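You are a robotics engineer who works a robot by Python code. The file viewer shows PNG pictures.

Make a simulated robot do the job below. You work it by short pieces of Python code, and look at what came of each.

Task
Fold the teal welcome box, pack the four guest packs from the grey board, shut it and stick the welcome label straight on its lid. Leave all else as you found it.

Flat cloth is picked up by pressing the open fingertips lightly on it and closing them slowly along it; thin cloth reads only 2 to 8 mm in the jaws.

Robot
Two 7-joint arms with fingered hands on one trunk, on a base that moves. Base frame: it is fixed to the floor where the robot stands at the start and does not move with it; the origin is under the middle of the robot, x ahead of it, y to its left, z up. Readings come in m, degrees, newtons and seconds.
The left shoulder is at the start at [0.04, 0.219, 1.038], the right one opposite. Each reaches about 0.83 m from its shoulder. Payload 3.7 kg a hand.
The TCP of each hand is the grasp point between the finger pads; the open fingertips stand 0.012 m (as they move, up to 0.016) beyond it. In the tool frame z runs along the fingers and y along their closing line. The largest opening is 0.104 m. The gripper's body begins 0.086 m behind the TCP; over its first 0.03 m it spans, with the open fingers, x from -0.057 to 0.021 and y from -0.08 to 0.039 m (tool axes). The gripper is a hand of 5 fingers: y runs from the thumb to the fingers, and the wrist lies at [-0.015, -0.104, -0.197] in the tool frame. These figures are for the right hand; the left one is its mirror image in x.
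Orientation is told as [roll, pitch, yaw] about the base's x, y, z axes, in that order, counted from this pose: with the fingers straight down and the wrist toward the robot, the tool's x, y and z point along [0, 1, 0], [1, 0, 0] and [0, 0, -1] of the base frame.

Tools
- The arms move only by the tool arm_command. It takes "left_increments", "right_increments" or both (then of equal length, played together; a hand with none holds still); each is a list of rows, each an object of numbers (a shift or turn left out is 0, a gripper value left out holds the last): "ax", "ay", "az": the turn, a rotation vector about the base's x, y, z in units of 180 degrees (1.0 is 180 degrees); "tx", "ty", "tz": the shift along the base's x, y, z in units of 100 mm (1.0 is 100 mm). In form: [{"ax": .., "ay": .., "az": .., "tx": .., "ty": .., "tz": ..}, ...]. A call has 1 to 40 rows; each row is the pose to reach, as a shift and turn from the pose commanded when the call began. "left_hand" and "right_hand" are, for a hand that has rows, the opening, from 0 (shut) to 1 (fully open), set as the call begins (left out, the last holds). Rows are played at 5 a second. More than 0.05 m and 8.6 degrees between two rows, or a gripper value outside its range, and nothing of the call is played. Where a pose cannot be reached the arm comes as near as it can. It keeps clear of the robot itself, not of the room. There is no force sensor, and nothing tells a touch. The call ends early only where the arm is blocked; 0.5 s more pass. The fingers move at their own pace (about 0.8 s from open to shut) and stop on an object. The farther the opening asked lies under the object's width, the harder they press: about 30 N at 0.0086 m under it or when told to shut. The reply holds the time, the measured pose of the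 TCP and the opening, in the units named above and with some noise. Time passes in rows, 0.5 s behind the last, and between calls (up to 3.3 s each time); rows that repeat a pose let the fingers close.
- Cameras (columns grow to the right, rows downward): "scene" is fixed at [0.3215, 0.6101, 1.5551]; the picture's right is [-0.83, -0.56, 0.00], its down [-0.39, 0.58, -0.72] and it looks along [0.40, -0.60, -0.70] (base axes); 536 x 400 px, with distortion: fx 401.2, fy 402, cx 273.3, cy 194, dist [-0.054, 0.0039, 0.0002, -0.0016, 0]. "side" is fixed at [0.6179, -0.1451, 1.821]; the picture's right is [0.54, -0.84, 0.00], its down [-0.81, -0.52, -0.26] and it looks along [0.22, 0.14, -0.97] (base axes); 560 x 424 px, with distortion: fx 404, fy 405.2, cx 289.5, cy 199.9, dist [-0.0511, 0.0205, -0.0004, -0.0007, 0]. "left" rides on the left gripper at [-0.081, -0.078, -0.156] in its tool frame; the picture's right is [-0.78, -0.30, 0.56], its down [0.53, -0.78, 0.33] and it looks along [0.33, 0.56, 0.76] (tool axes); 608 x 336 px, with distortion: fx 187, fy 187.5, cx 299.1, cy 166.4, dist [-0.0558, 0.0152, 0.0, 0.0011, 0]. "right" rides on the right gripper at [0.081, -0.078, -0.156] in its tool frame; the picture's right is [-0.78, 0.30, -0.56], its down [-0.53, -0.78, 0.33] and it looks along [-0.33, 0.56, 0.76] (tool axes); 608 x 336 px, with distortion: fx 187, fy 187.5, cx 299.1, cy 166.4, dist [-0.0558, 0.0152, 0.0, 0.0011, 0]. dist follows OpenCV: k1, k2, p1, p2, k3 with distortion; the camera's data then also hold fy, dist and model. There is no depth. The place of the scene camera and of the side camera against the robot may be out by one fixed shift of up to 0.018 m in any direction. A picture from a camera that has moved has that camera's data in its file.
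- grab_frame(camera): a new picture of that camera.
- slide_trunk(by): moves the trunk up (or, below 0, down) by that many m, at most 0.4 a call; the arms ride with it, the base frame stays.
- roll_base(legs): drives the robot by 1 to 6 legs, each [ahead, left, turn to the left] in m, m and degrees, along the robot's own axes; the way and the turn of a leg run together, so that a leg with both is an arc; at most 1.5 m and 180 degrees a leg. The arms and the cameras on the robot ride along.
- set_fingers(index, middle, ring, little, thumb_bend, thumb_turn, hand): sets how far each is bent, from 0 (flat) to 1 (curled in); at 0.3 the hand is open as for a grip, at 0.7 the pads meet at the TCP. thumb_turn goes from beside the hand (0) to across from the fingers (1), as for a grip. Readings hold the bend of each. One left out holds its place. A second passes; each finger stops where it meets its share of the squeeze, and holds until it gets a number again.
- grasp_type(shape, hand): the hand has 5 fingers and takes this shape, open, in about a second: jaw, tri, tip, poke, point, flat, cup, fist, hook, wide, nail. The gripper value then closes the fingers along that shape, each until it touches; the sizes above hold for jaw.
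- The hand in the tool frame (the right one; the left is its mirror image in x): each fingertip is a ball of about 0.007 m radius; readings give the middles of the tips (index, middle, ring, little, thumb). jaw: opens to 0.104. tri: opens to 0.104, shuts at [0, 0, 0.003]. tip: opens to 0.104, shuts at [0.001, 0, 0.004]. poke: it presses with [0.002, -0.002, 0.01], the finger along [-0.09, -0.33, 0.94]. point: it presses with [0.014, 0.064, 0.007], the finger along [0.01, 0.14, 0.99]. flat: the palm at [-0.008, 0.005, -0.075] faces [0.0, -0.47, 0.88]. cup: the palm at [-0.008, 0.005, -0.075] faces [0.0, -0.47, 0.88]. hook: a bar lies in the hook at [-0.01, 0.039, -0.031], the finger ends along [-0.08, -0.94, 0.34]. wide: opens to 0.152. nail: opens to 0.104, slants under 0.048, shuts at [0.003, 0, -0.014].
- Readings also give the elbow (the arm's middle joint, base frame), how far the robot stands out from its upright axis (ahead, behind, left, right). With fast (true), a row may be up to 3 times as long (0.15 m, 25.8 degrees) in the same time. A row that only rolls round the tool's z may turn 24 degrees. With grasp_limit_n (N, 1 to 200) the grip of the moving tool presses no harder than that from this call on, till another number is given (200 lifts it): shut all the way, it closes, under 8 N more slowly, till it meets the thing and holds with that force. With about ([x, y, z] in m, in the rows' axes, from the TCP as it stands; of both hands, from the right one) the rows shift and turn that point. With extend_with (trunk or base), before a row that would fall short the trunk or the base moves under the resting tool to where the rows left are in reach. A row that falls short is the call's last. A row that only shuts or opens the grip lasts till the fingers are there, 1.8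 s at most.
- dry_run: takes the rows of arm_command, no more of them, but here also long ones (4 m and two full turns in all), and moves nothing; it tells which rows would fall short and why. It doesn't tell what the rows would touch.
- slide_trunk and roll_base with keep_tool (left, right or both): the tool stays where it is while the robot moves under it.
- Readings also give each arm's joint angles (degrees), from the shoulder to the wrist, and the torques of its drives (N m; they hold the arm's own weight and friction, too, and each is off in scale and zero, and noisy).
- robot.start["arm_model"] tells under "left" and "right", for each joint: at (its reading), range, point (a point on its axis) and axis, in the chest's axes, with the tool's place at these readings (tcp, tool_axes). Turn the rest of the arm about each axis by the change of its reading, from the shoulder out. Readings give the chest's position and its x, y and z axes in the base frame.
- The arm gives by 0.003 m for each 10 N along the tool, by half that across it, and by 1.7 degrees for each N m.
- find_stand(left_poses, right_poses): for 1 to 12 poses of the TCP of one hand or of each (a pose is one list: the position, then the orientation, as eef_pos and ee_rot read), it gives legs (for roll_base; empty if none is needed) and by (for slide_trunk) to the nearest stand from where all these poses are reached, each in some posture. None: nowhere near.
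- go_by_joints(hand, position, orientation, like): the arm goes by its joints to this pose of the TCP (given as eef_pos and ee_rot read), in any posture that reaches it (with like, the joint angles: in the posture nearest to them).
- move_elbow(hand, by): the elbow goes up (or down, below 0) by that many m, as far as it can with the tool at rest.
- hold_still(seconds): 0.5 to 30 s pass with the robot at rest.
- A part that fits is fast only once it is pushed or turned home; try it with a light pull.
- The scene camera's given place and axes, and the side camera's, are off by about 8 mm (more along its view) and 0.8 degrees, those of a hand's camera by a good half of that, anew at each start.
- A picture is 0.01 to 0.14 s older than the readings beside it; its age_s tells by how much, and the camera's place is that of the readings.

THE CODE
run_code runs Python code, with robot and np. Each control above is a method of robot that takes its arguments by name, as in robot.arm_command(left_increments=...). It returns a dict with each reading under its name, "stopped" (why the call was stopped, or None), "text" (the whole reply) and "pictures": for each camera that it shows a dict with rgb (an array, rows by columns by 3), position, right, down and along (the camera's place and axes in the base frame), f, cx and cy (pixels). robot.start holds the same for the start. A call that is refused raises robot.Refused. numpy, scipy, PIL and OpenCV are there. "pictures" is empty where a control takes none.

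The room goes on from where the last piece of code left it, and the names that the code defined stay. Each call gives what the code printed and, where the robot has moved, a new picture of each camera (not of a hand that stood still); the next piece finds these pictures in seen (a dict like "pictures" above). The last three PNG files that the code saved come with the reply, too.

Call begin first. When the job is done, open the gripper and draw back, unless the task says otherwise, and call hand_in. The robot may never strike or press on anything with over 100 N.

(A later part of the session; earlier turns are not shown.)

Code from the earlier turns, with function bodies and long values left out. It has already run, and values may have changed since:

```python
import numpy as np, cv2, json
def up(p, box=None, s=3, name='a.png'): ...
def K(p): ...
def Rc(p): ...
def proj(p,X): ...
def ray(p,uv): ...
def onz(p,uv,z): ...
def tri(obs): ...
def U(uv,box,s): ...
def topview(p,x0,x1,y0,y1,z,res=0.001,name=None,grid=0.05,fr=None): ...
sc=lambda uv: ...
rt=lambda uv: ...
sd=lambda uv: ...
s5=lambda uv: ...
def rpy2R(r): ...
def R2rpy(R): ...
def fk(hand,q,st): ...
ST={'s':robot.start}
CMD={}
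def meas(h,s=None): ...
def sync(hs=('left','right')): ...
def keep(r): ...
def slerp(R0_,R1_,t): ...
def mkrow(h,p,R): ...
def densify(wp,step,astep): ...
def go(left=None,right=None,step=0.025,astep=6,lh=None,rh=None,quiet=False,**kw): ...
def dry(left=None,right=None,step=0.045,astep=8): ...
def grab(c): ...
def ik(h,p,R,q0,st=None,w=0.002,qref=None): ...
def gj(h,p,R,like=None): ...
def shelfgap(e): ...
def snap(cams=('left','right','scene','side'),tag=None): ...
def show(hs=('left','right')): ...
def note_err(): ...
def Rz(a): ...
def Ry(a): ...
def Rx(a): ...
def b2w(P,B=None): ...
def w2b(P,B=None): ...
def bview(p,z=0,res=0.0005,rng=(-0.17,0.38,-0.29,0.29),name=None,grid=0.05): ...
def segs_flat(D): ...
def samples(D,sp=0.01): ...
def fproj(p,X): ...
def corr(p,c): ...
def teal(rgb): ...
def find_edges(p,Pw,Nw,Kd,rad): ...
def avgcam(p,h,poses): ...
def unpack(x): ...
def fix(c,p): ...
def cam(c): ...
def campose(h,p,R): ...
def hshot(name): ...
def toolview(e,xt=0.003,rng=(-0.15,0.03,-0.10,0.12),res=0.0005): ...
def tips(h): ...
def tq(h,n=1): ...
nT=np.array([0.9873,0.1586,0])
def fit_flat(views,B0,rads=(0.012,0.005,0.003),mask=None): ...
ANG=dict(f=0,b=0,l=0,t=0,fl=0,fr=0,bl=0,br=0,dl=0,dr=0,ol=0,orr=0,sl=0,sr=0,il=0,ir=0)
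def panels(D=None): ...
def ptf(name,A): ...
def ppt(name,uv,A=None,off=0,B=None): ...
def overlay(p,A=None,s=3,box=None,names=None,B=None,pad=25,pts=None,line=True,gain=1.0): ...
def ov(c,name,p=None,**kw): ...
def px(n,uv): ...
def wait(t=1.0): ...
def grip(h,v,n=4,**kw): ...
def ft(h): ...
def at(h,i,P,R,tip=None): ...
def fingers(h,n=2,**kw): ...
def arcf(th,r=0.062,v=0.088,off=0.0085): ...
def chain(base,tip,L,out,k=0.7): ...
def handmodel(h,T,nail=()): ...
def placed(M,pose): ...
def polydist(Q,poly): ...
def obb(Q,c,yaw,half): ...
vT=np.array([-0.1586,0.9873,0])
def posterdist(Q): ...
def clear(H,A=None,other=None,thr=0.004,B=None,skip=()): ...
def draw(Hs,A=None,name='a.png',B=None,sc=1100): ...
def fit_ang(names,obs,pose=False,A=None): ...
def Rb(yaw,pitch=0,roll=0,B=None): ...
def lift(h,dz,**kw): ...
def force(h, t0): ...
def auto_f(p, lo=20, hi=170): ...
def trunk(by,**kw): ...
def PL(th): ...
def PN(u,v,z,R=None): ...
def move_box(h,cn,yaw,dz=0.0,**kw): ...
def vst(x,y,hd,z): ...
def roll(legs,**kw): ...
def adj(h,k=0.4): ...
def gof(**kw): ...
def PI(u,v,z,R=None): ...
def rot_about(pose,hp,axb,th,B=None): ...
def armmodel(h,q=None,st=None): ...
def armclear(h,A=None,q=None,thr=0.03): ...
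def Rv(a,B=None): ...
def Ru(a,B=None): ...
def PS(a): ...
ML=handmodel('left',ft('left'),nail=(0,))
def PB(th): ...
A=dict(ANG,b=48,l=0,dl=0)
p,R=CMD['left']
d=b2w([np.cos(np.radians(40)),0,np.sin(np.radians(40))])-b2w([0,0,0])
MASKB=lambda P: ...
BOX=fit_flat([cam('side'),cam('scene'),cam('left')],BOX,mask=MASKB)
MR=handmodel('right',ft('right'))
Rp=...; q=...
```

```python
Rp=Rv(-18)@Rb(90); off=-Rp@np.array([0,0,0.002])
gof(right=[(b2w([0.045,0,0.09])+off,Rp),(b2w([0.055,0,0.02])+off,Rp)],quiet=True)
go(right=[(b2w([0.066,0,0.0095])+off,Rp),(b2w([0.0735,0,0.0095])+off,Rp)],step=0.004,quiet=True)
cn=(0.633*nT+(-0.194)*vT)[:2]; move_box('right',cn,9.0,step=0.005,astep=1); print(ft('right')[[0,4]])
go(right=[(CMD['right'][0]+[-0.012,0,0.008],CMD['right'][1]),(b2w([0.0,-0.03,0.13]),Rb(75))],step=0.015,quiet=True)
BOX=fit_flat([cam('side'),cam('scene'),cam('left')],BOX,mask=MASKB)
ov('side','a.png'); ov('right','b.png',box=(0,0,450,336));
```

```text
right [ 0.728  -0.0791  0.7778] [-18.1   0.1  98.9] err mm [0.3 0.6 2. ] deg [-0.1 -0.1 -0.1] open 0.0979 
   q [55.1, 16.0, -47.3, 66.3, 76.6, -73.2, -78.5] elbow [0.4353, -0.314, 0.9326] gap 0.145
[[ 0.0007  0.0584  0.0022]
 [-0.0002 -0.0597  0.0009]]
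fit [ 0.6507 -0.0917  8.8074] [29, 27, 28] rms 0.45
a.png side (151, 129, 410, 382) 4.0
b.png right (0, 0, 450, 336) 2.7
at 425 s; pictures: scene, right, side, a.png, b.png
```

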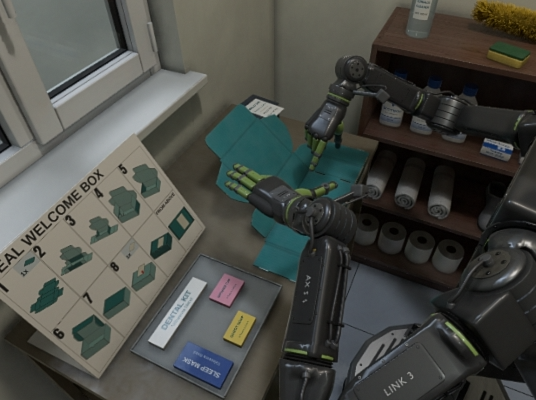

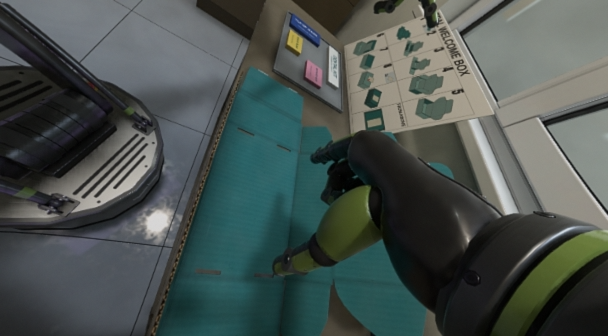

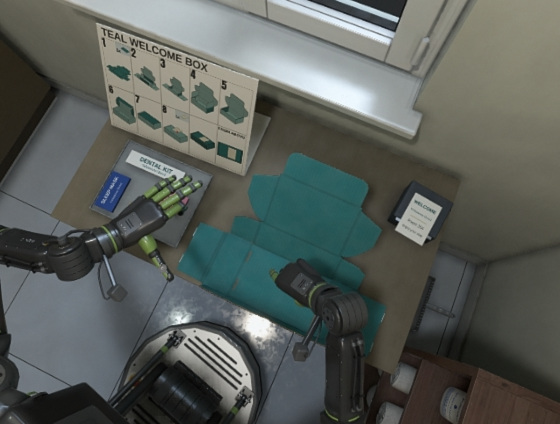

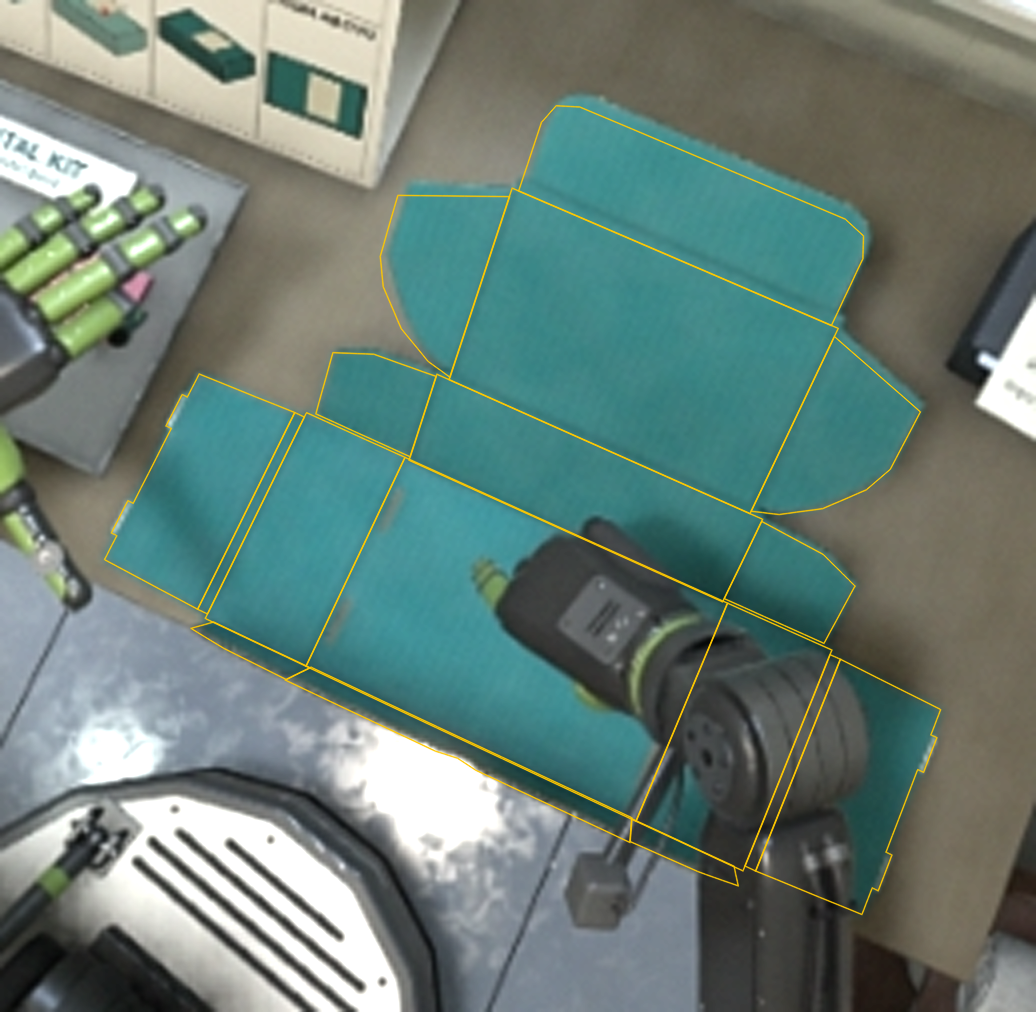

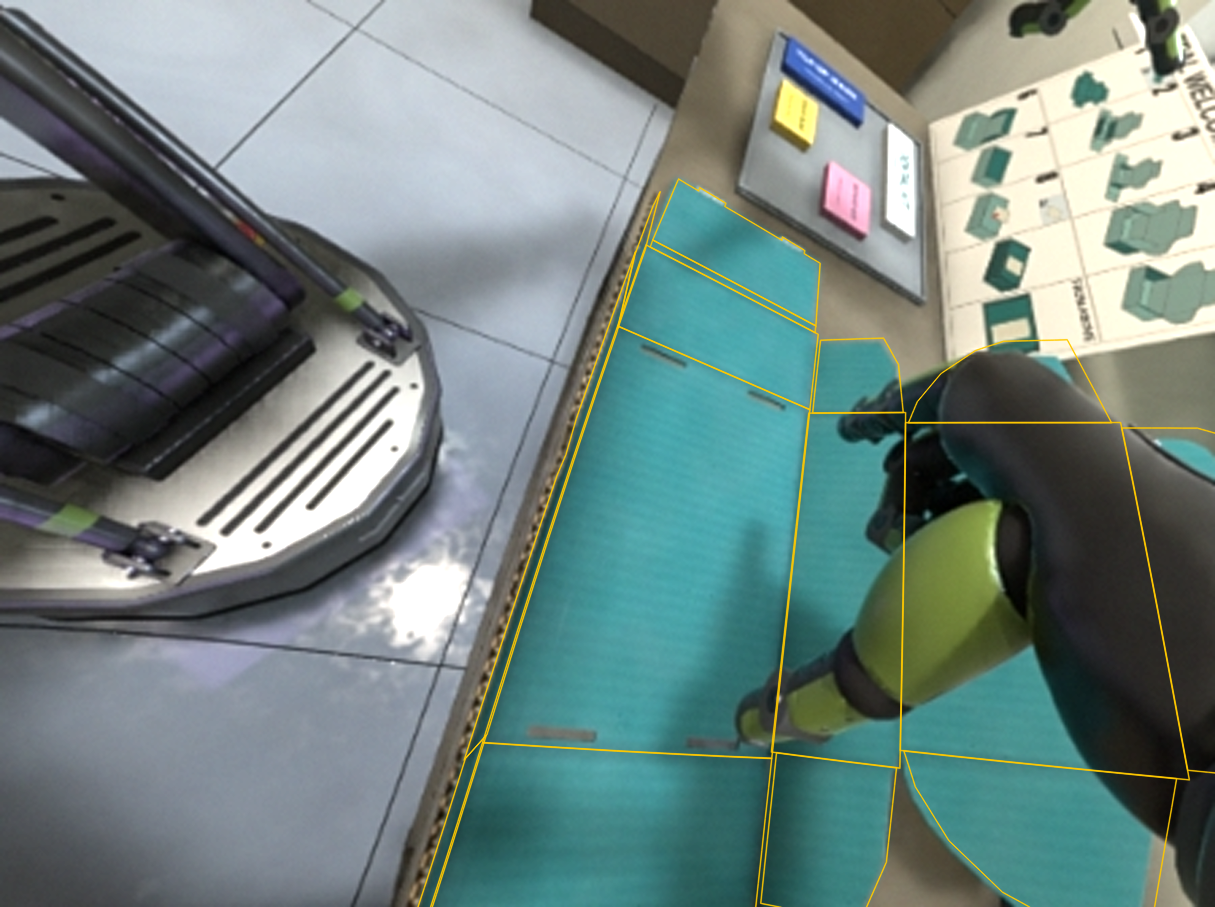

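```python
pa=grab('right'); sa=grab('side'); wait(30); pb_=grab('right'); sb=grab('side')
d=np.abs(cv2.GaussianBlur(pa['rgb'].astype(float),(0,0),0.8)-cv2.GaussianBlur(pb_['rgb'].astype(float),(0,0),0.8)).mean(-1)
d2=np.abs(cv2.GaussianBlur(sa['rgb'].astype(float),(0,0),0.8)-cv2.GaussianBlur(sb['rgb'].astype(float),(0,0),0.8)).mean(-1)
up(np.clip(d*10,0,255).astype(np.uint8),None,2,'a.png'); up(np.clip(d2*10,0,255).astype(np.uint8),None,2,'c.png')
print(auto_f(fix('right',pa),70,90),auto_f(fix('right',pb_),70,90))
```

```text
81.0 81.0
at 457 s; pictures: scene, side, a.png, c.png
```

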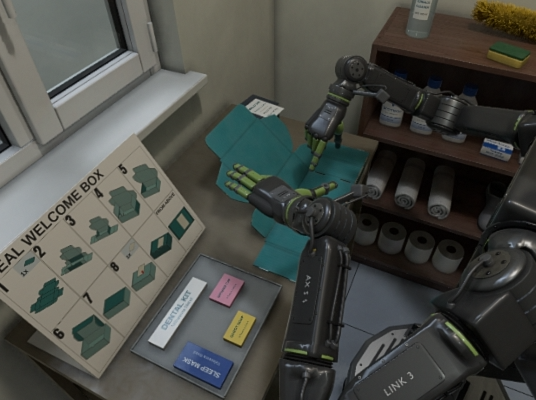

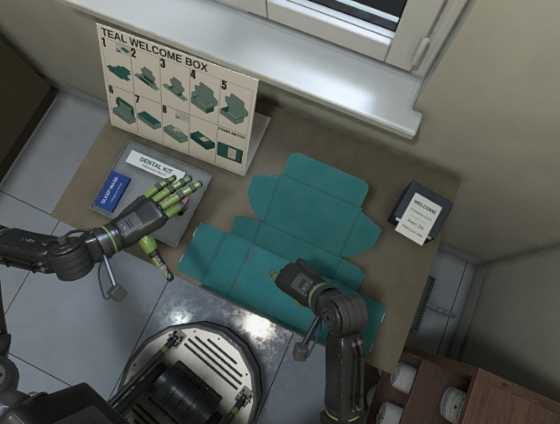

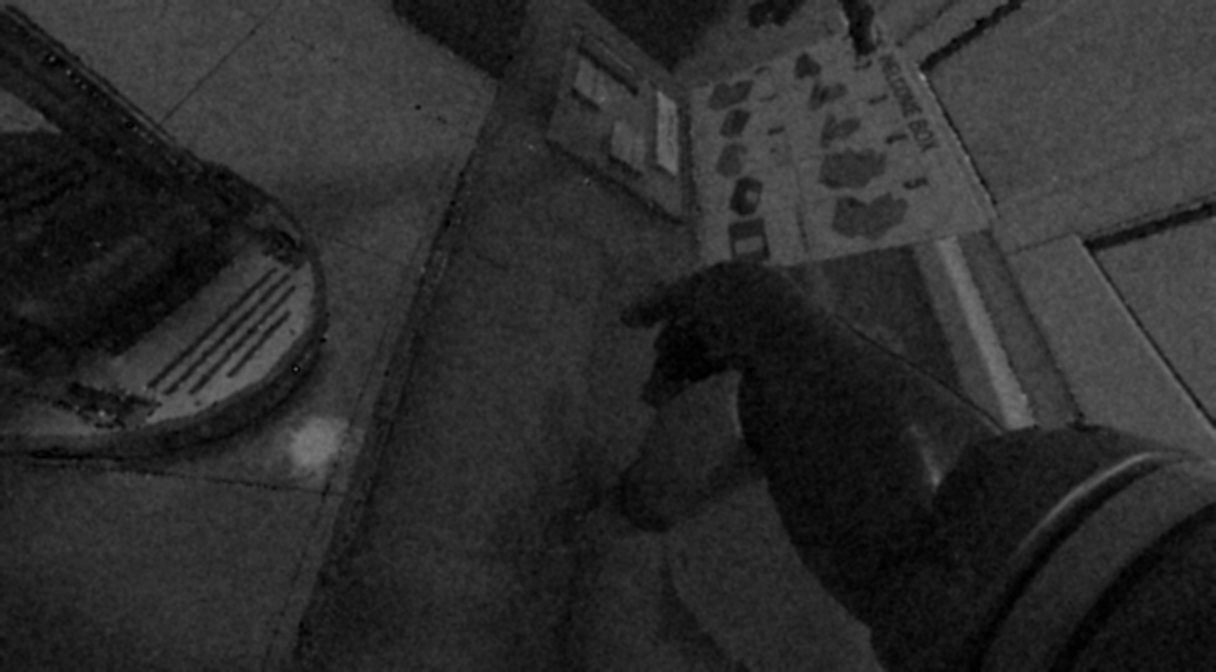

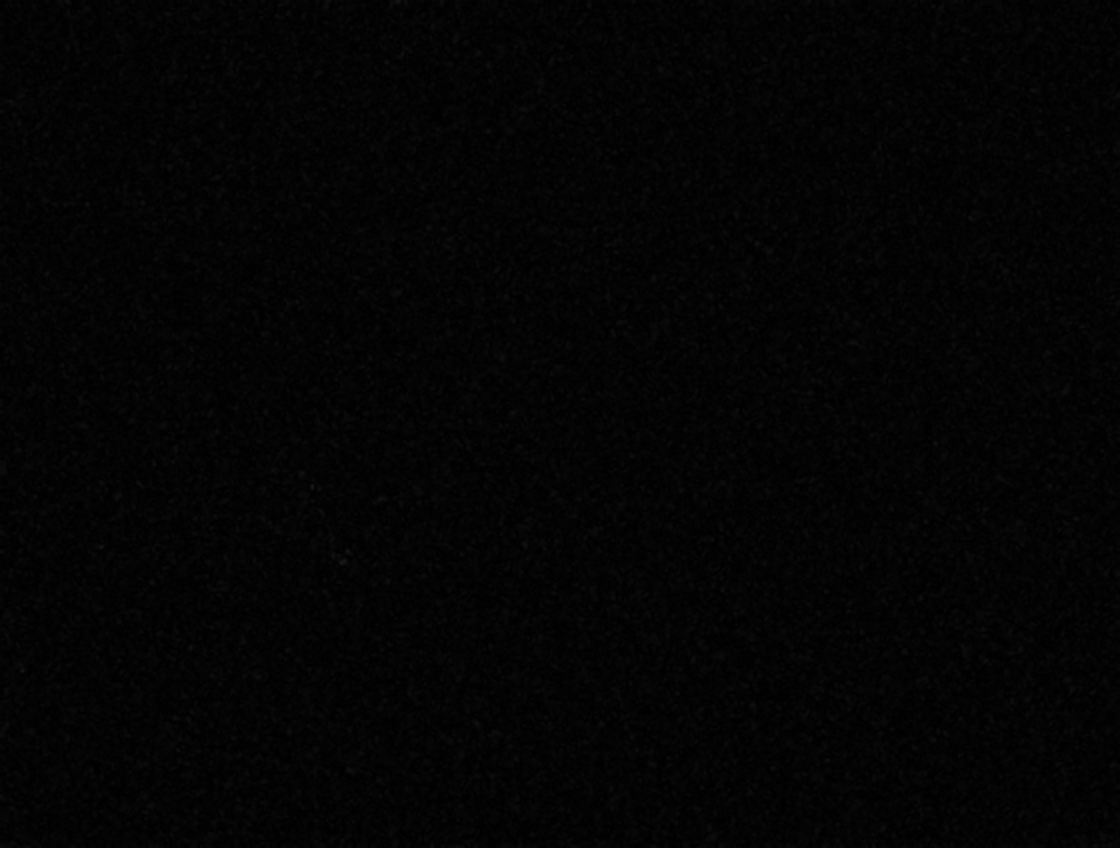

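```python
ANG.update(f=81,b=40,l=0,dl=6)
trunk(0.04); roll([[-0.07,-0.008,5]])
keep(robot.grasp_type(shape='jaw',hand='right')); wait(1.5)
MR=handmodel('right',ft('right')); RF=ft('right')[1].copy()
hold=at('right',1,b2w([-0.022,-0.055,0.007]),Rb(18,-7),RF); HR=placed(MR,hold)
q=ik('right',*hold,[30,30,-40,110,30,-80,30]); print(q,shelfgap(q[3]))
def PB(th):
    r=np.interp(th,[45,90],[0.187,0.185]); t=np.radians(th); o=0.0095
    return PI(0.0731+r*np.cos(t)+o*np.sin(t),0.125,r*np.sin(t)-o*np.cos(t),Rb(np.interp(th,[40,130],[-5,-35]),np.interp(th,[14,95,135],[-2,-52,-55])))
q=ST['s']['left_joint angles']
for a in(32,45,75,100,120,136):
    A=dict(ANG,b=max(40,a-5),l=5 if a>40 else 0); ps=PB(a); q=ik('left',*ps,q)[0]
    print(a,clear(placed(ML,ps),A,HR,thr=0.008),q.round(0),clear(armmodel('left',q),A,HR,thr=0.03),[(k,v) for k,v in clear(HR,A,thr=0.012).items() if 'base' not in k and 'table' not in k])
draw([placed(ML,ps),HR],A)
```

```text
left [0.6412 0.1687 1.0025] [  0.2 -25.2 -18.2] err mm [ 0.1 -1.7 -2.1] deg [ 0.2 -0.3  0. ] open 0.1285 
   q [42.3, 63.1, -34.6, 137.8, 37.5, -69.4, 49.8] elbow [0.3569, 0.4845, 1.033] 
right [ 0.6616 -0.1235  0.9353] [-0.2  0.4 84.1] err mm [ 1.2 -2.7  0.9] deg [-0.4 -0.2  0.1] open 0.0969 
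   q [62.3, 25.3, -43.5, 83.0, 84.6, -90.8, -42.9] elbow [0.4365, -0.3659, 1.0131] gap 0.094
base [ 0.0872 -0.0025  0.3   ] [0.0891, -0.0031, 1.1339]
left [0.5536 0.2063 1.0031] [  0.1 -25.2 -13. ] err mm [ 1.1  0.1 -0.7] deg [ 0.  -0.1 -0.1] open 0.1285 
   q [42.3, 63.1, -34.7, 137.7, 37.4, -69.3, 49.8] elbow [0.238, 0.4964, 1.0322] 
right [ 0.5987 -0.0837  0.9377] [ 0.   0.  89.3] err mm [ 0.5 -0.9  1.7] deg [-0.  0. -0.] open 0.0969 
   q [62.4, 25.3, -43.3, 82.8, 84.8, -90.8, -43.1] elbow [0.3948, -0.342, 1.0126] gap 0.125
(array([ 23.3237,  40.5508, -37.2444, 108.33  ,  35.005 , -57.4229,  16.5641]), np.float64(2.8848995593806506e-06), np.float64(0.0017940706800326442), array([ 0.2441, -0.4163,  0.9136])) 0.07882421276031758
32 {'idx1:l': 6.6, 'idx1:dl': 2.8} [ 68.  -3. -55.  30.  16. -46.  44.] {} [('palm:f', 6.8)]
45 {'idx2:dl': -0.4, 'idxT:dl': -3.2} [ 61.   7. -56.  56.   7. -54.  52.] {} [('palm:f', 6.8)]
75 {'idx2:dl': 1.5, 'idxT:dl': -2.9} [ 47.  20. -54.  91. -11. -52.  59.] {} [('palm:f', 6.8)]
100 {'idx2:dl': 5.2, 'idxT:dl': -2.5} [ 33.  26. -52. 106. -30. -42.  67.] {} [('palm:f', 6.8)]
120 {'idxT:dl': -2.3} [ 24.  31. -52. 114. -36. -36.  70.] {} [('palm:f', 6.8)]
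136 {'idxT:dl': -2.1} [ 14.  32. -50. 116. -47. -30.  76.] {} [('palm:f', 6.8)]
at 464 s; pictures: scene, right, left, side, a.png
```

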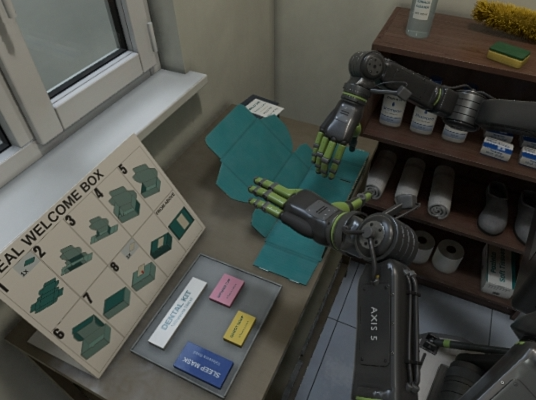

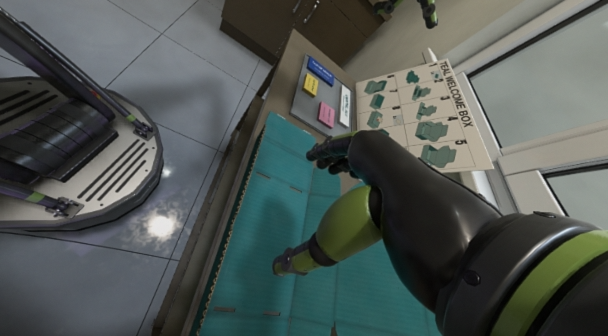

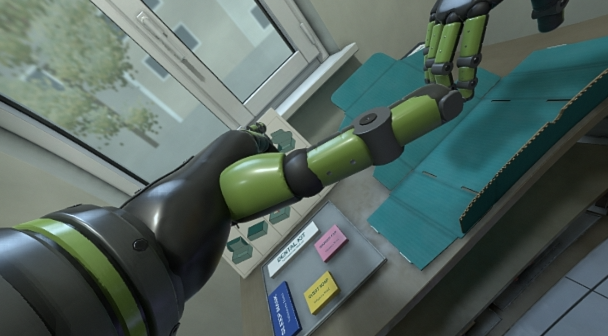

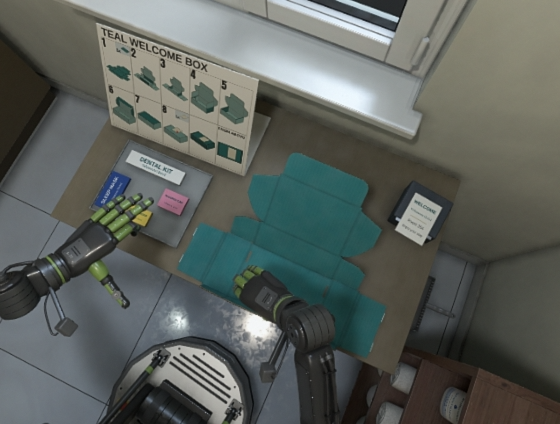

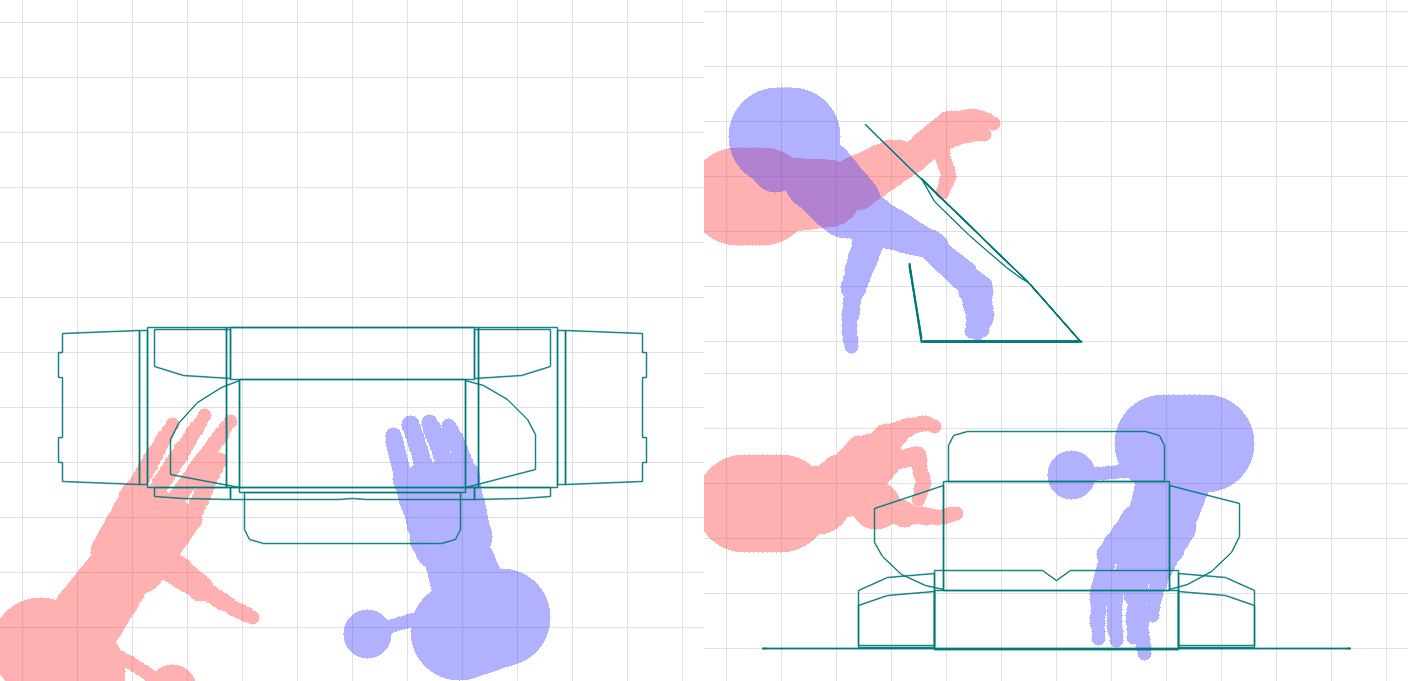

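```python
Rh=Rb(15,-4)
def PH(z): return at('right',1,b2w([-0.022,-0.05,z]),Rh,RF)
gof(right=[PH(0.15),PH(0.03)],quiet=True); gof(right=PH(0.02),quiet=True); t0r=tq('right')
go(right=PH(0.0),step=0.006); print(force('right',t0r),ft('right')[:3].tolist())
HR=placed(MR,meas('right'))
def PB(th,r=None,v=0.125):
    r=r or np.interp(th,[45,90],[0.187,0.185]); t=np.radians(th); o=0.0095
    return PI(0.0731+r*np.cos(t)+o*np.sin(t),v,r*np.sin(t)-o*np.cos(t),Rb(np.interp(th,[40,130],[-5,-35]),np.interp(th,[60,95,135],[-33,-52,-55])))
path=[PI(0.10,0.21,0.24,Rb(-15,-30)),PB(58,0.235,0.135),PB(45,0.225,0.13),PB(37.5,0.222),PB(37.5,0.189)]
for ps in path: print(clear(placed(ML,ps),None,HR,thr=0.015))
dry(left=path)
gof(left=path[:-1]); go(left=path[-1],step=0.008,quiet=True)
ov('left','b.png',box=(150,0,608,336),pts=[tips('left')[0]]);
```

```text
right [ 0.5783 -0.1585  0.7673] [-0.3 -5.1 23.7] err mm [-0.6 -0.6  3.4] deg [ 0.2 -1.1 -0.1] open 0.093 
   q [27.5, 40.3, -42.6, 108.7, 31.7, -60.9, 24.3] elbow [0.2586, -0.4173, 0.9207] gap 0.075
[-0.9  0.1 -4.6] [[0.0063, 0.0583, 0.0017], [-0.0112, 0.0587, 0.0026], [-0.0271, 0.0586, 0.0002]]
{}
{}
{}
{}
{'idx1:l': 13.5, 'idx2:l': 12.4, 'idx1:dl': 9.2, 'idx2:dl': 5.3, 'idxT:dl': 9.7}
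every row is in reach
left fingertips at the last pose, as now bent (base frame): [[0.858, 0.067, 0.871], [0.92, 0.083, 0.918], [0.908, 0.104, 0.917], [0.882, 0.123, 0.916], [0.773, -0.046, 0.894]]
left [0.8677 0.0726 0.8642] [  0.4 -33.3   3.7] err mm [-0.4  2.1 -0.3] deg [ 0.4 -0.3  0.1] open 0.1285 
   q [60.6, 1.1, -51.2, 41.5, -14.5, -38.0, 63.7] elbow [0.4084, 0.2099, 0.9864] 
b.png left (150, 0, 608, 336) 2.6
at 479 s; pictures: scene, right, left, side, b.png
```

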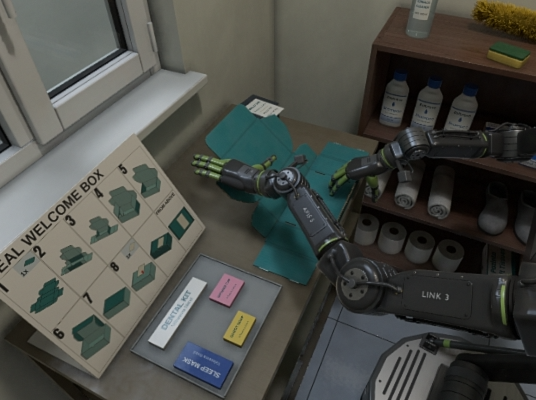

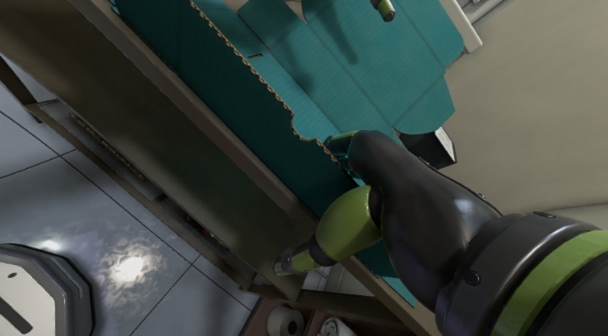

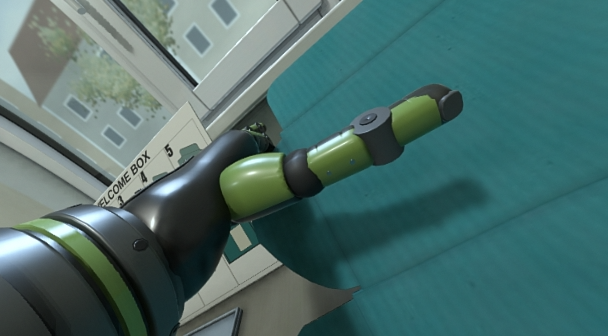

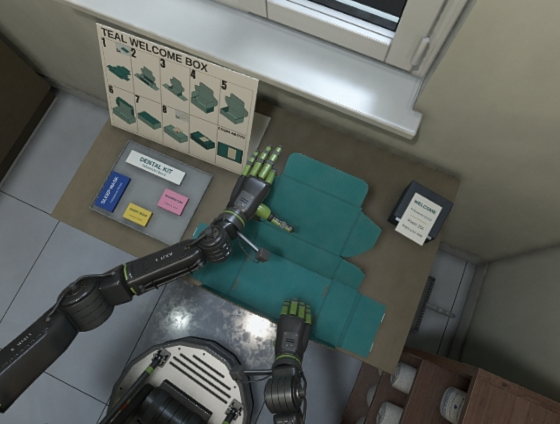

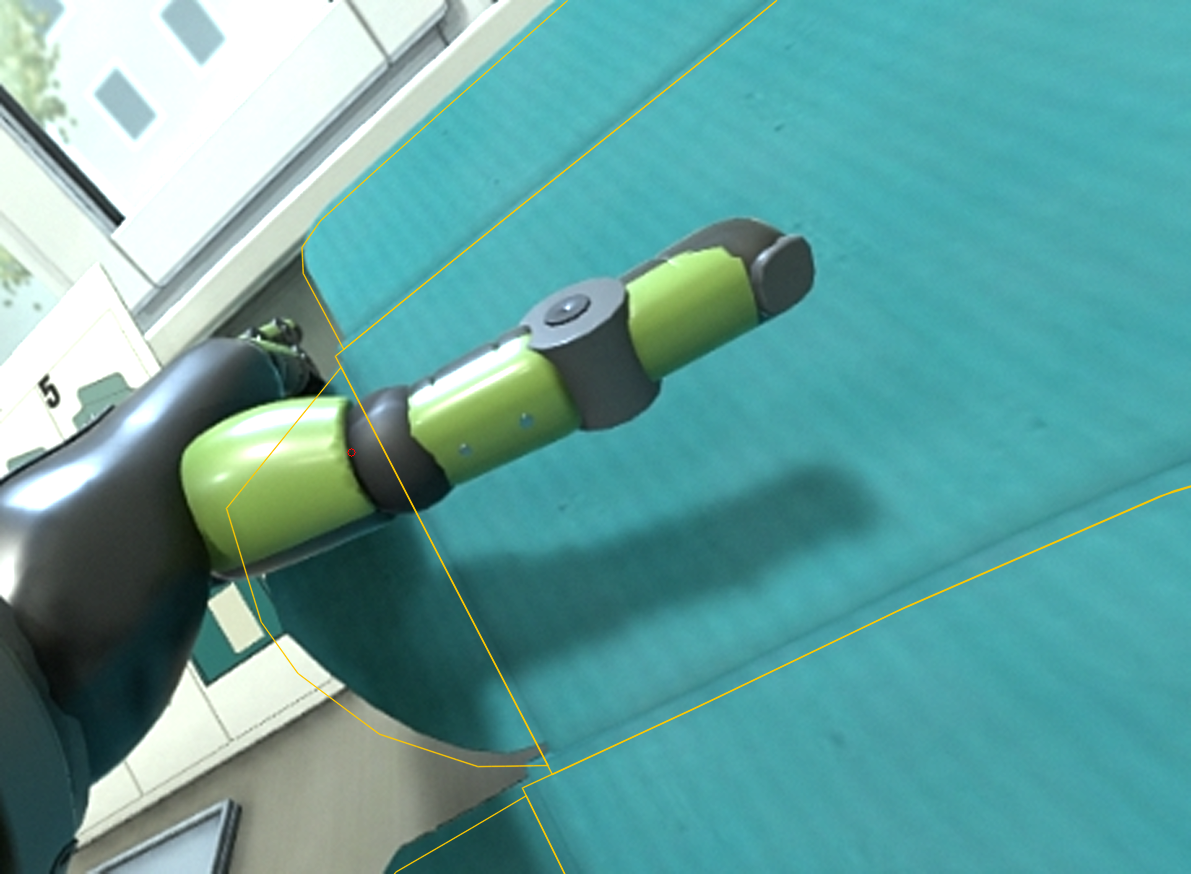

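```python
go(right=PH(-0.005),step=0.006); print(force('right',t0r),ft('right')[:3].tolist())
go(left=[PB(a) for a in np.arange(40,104,4)],step=0.01); print(ft('left')[0],force('right',t0r),ft('right')[:3].tolist())
A=dict(ANG,b=95,l=5,dl=12)
ov('side','a.png',A=A); ov('scene','c.png',A=A);
```

```text
right [ 0.5797 -0.1579  0.7672] [-0.1 -5.9 24. ] err mm [0.8 0.  8.3] deg [ 0.7 -1.8  0.2] open 0.0939 
   q [26.9, 40.5, -42.4, 108.7, 31.4, -59.6, 24.2] elbow [0.2534, -0.4186, 0.9184] gap 0.075
[  0.3  -0.8 -11.2] [[0.0063, 0.0583, 0.0017], [-0.0106, 0.0588, 0.0041], [-0.0271, 0.0586, 0.0002]]
left [0.677  0.0409 0.9154] [  0.2 -52.3 -16.4] err mm [ 0.8 -0.8 -1.7] deg [ 0.1  0.  -0. ] open 0.1289 
   q [32.0, 25.9, -50.7, 105.6, -29.3, -40.6, 66.2] elbow [0.2901, 0.3428, 0.8913] 
[-0.0013  0.0288 -0.0132] [-1.  -0.1 -9.8] [[0.0063, 0.0583, 0.0017], [-0.0108, 0.0599, 0.0029], [-0.0271, 0.0586, 0.0002]]
a.png side (151, 197, 410, 382) 4.6
c.png scene (227, 69, 393, 310) 4.1
at 489 s; pictures: scene, left, side, a.png, c.png
```

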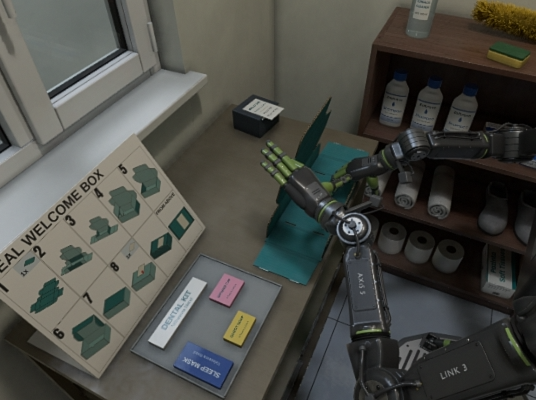

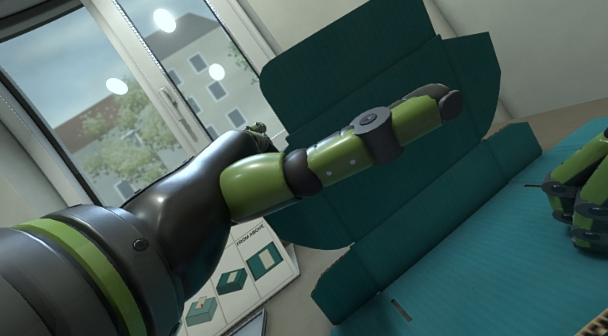

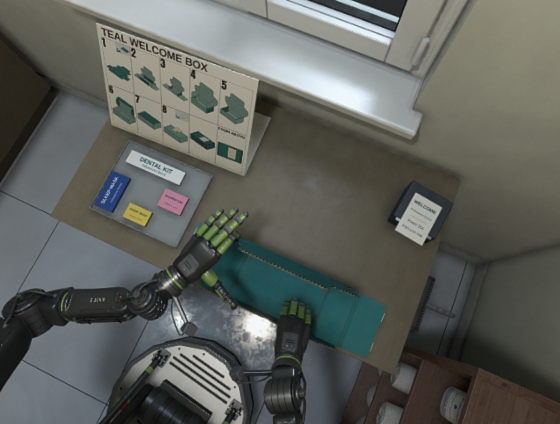

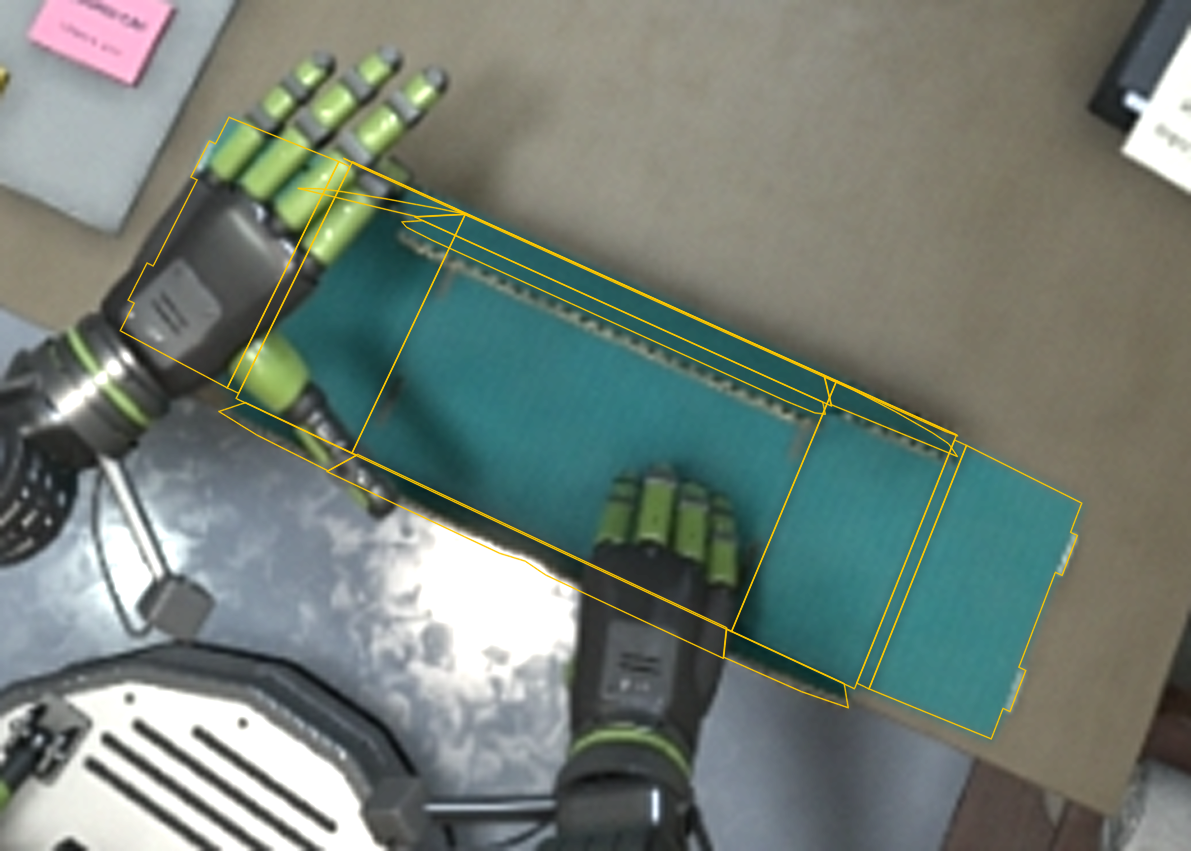

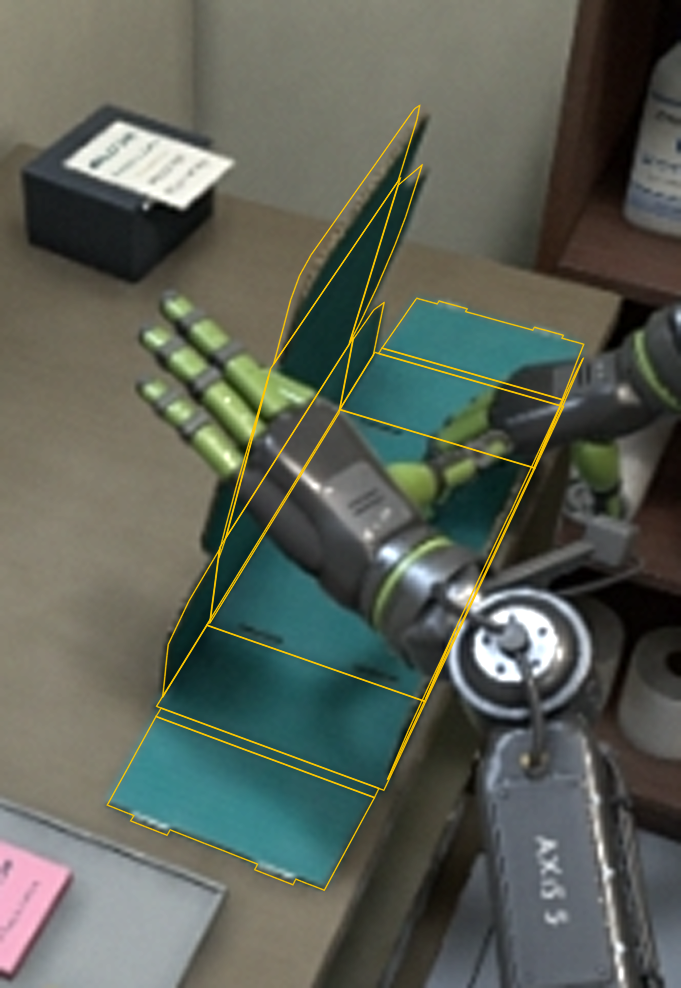

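```python
go(left=[PB(a) for a in np.arange(104,137,4)],step=0.01); print(ft('left')[0],force('right',t0r))
A=dict(ANG,b=128,l=12,dl=12)
ov('scene','a.png',A=A)
go(left=[PB(a,0.189) for a in np.arange(132,83,-4)],step=0.01,quiet=True); wait(1); print(ft('left')[0])
A=dict(ANG,b=92,l=0,dl=8)
ov('side','b.png',A=A); ov('scene','c.png',A=A);
```

```text
left [0.5733 0.0261 0.867 ] [  0.1 -54.6 -26.1] err mm [-2.2  0.  -1.4] deg [0.2 0.3 0.2] open 0.1291 
   q [14.1, 31.5, -49.6, 115.8, -46.1, -29.7, 74.8] elbow [0.2071, 0.3672, 0.8687] 
[-0.0013  0.0288 -0.0132] [-2.  -0.8 -9.7]
a.png scene (227, 109, 411, 310) 5.0
[-0.0002  0.0275 -0.0135]
b.png side (151, 197, 410, 382) 4.6
c.png scene (227, 65, 393, 310) 4.1
at 503 s; pictures: scene, left, side, a.png, b.png, c.png
```

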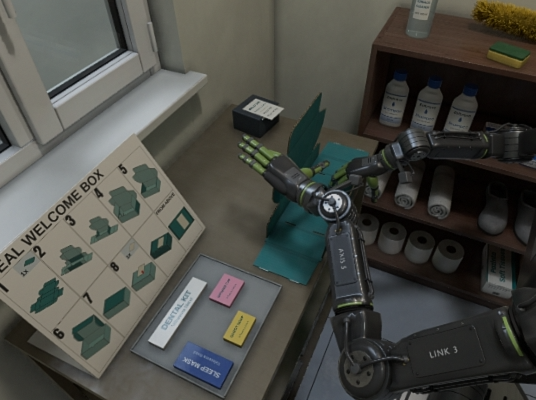

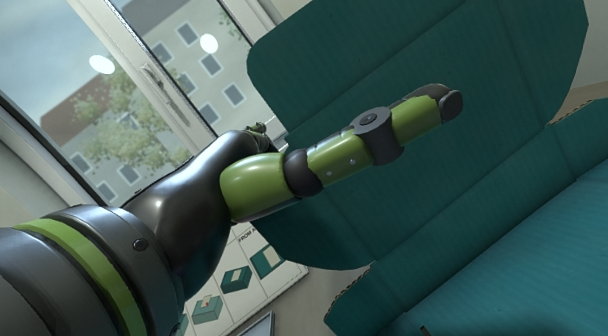

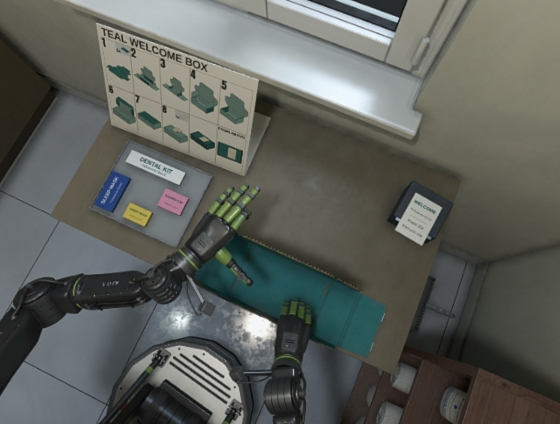

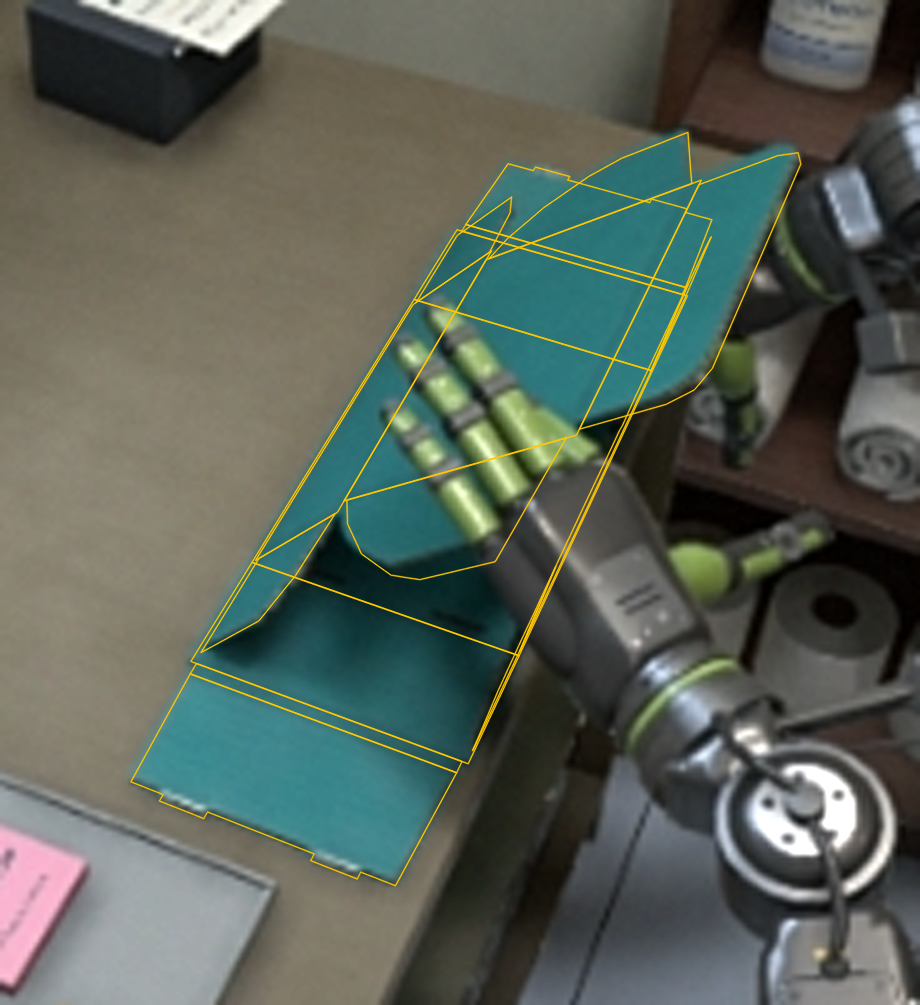

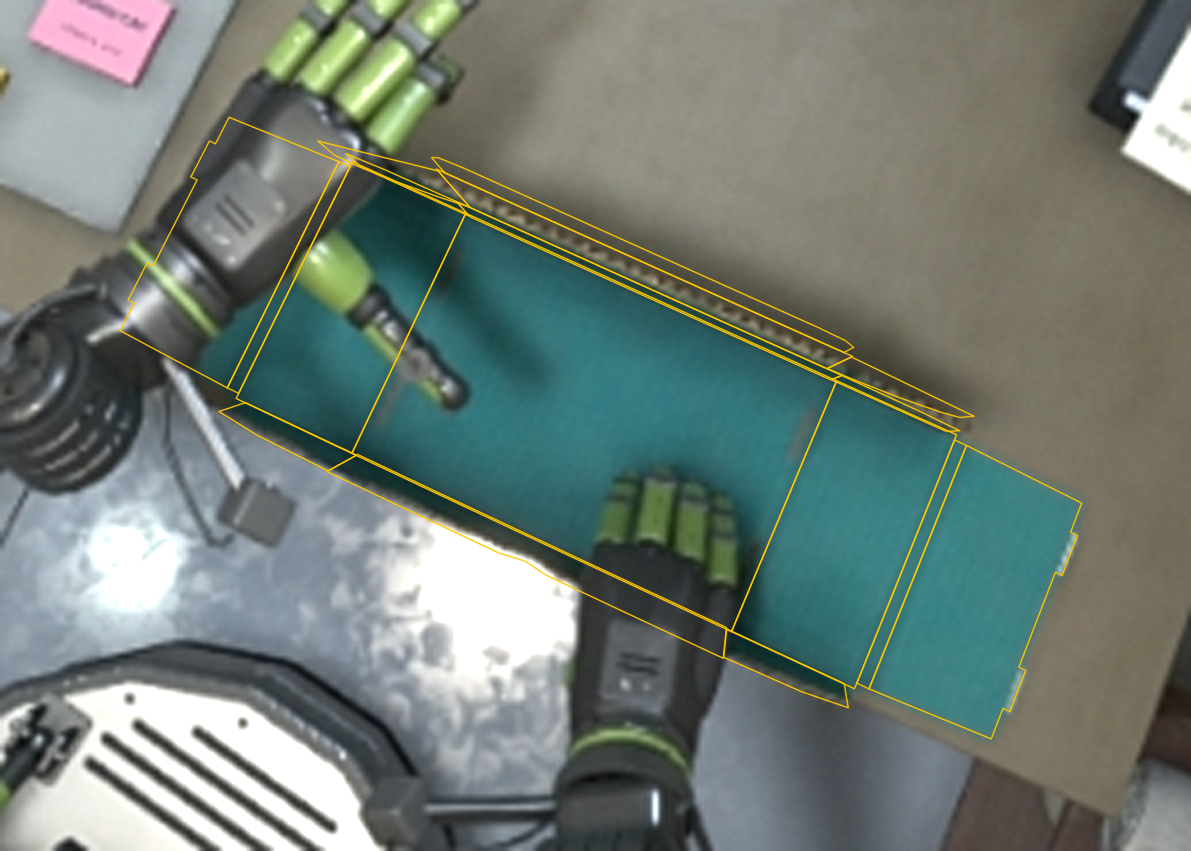

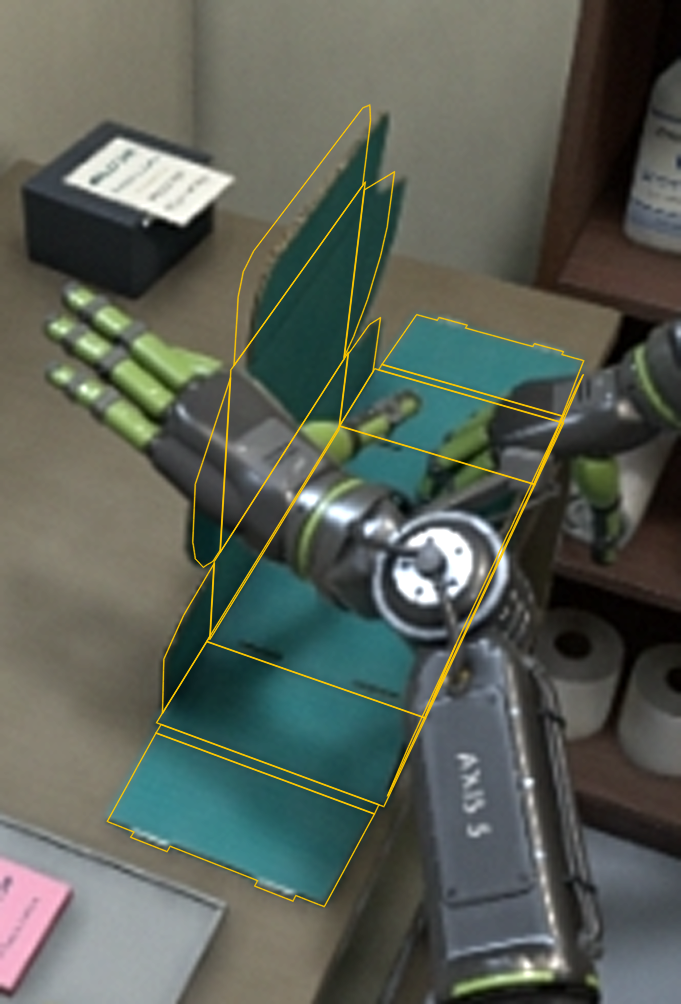

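```python
p,R=CMD['left']
gof(left=[(p+[0.003,0.005,0.04],R),(p+[-0.06,0.08,0.05],R),(b2w([-0.04,0.27,0.18]),Rb(-35,-15))],step=0.015,quiet=True)
keep(robot.grasp_type(shape='point',hand='left')); wait(2.0); print(ft('left'))
BOX=fit_flat([cam('side'),cam('scene'),cam('left')],BOX,mask=lambda P:(abs(P[:,0])<0.071))
ANG.update(b=93,l=2,dl=8,f=84)
ov('side','b.png'); ov('left','a.png',box=(200,0,608,336)); ov('scene','c.png');
```

```text
[[-0.0138  0.0622  0.0009]
 [ 0.0103 -0.0068 -0.0564]
 [ 0.0252 -0.0099 -0.0627]
 [ 0.0373 -0.0097 -0.0672]
 [-0.0177  0.0289 -0.0261]]
fit [ 0.6508 -0.092   8.8173] [38, 27, 26] rms 0.32
b.png side (151, 197, 410, 382) 4.6
a.png left (200, 0, 608, 336) 2.9
c.png scene (227, 66, 393, 310) 4.1
at 515 s; pictures: scene, left, side, b.png, a.png, c.png
```

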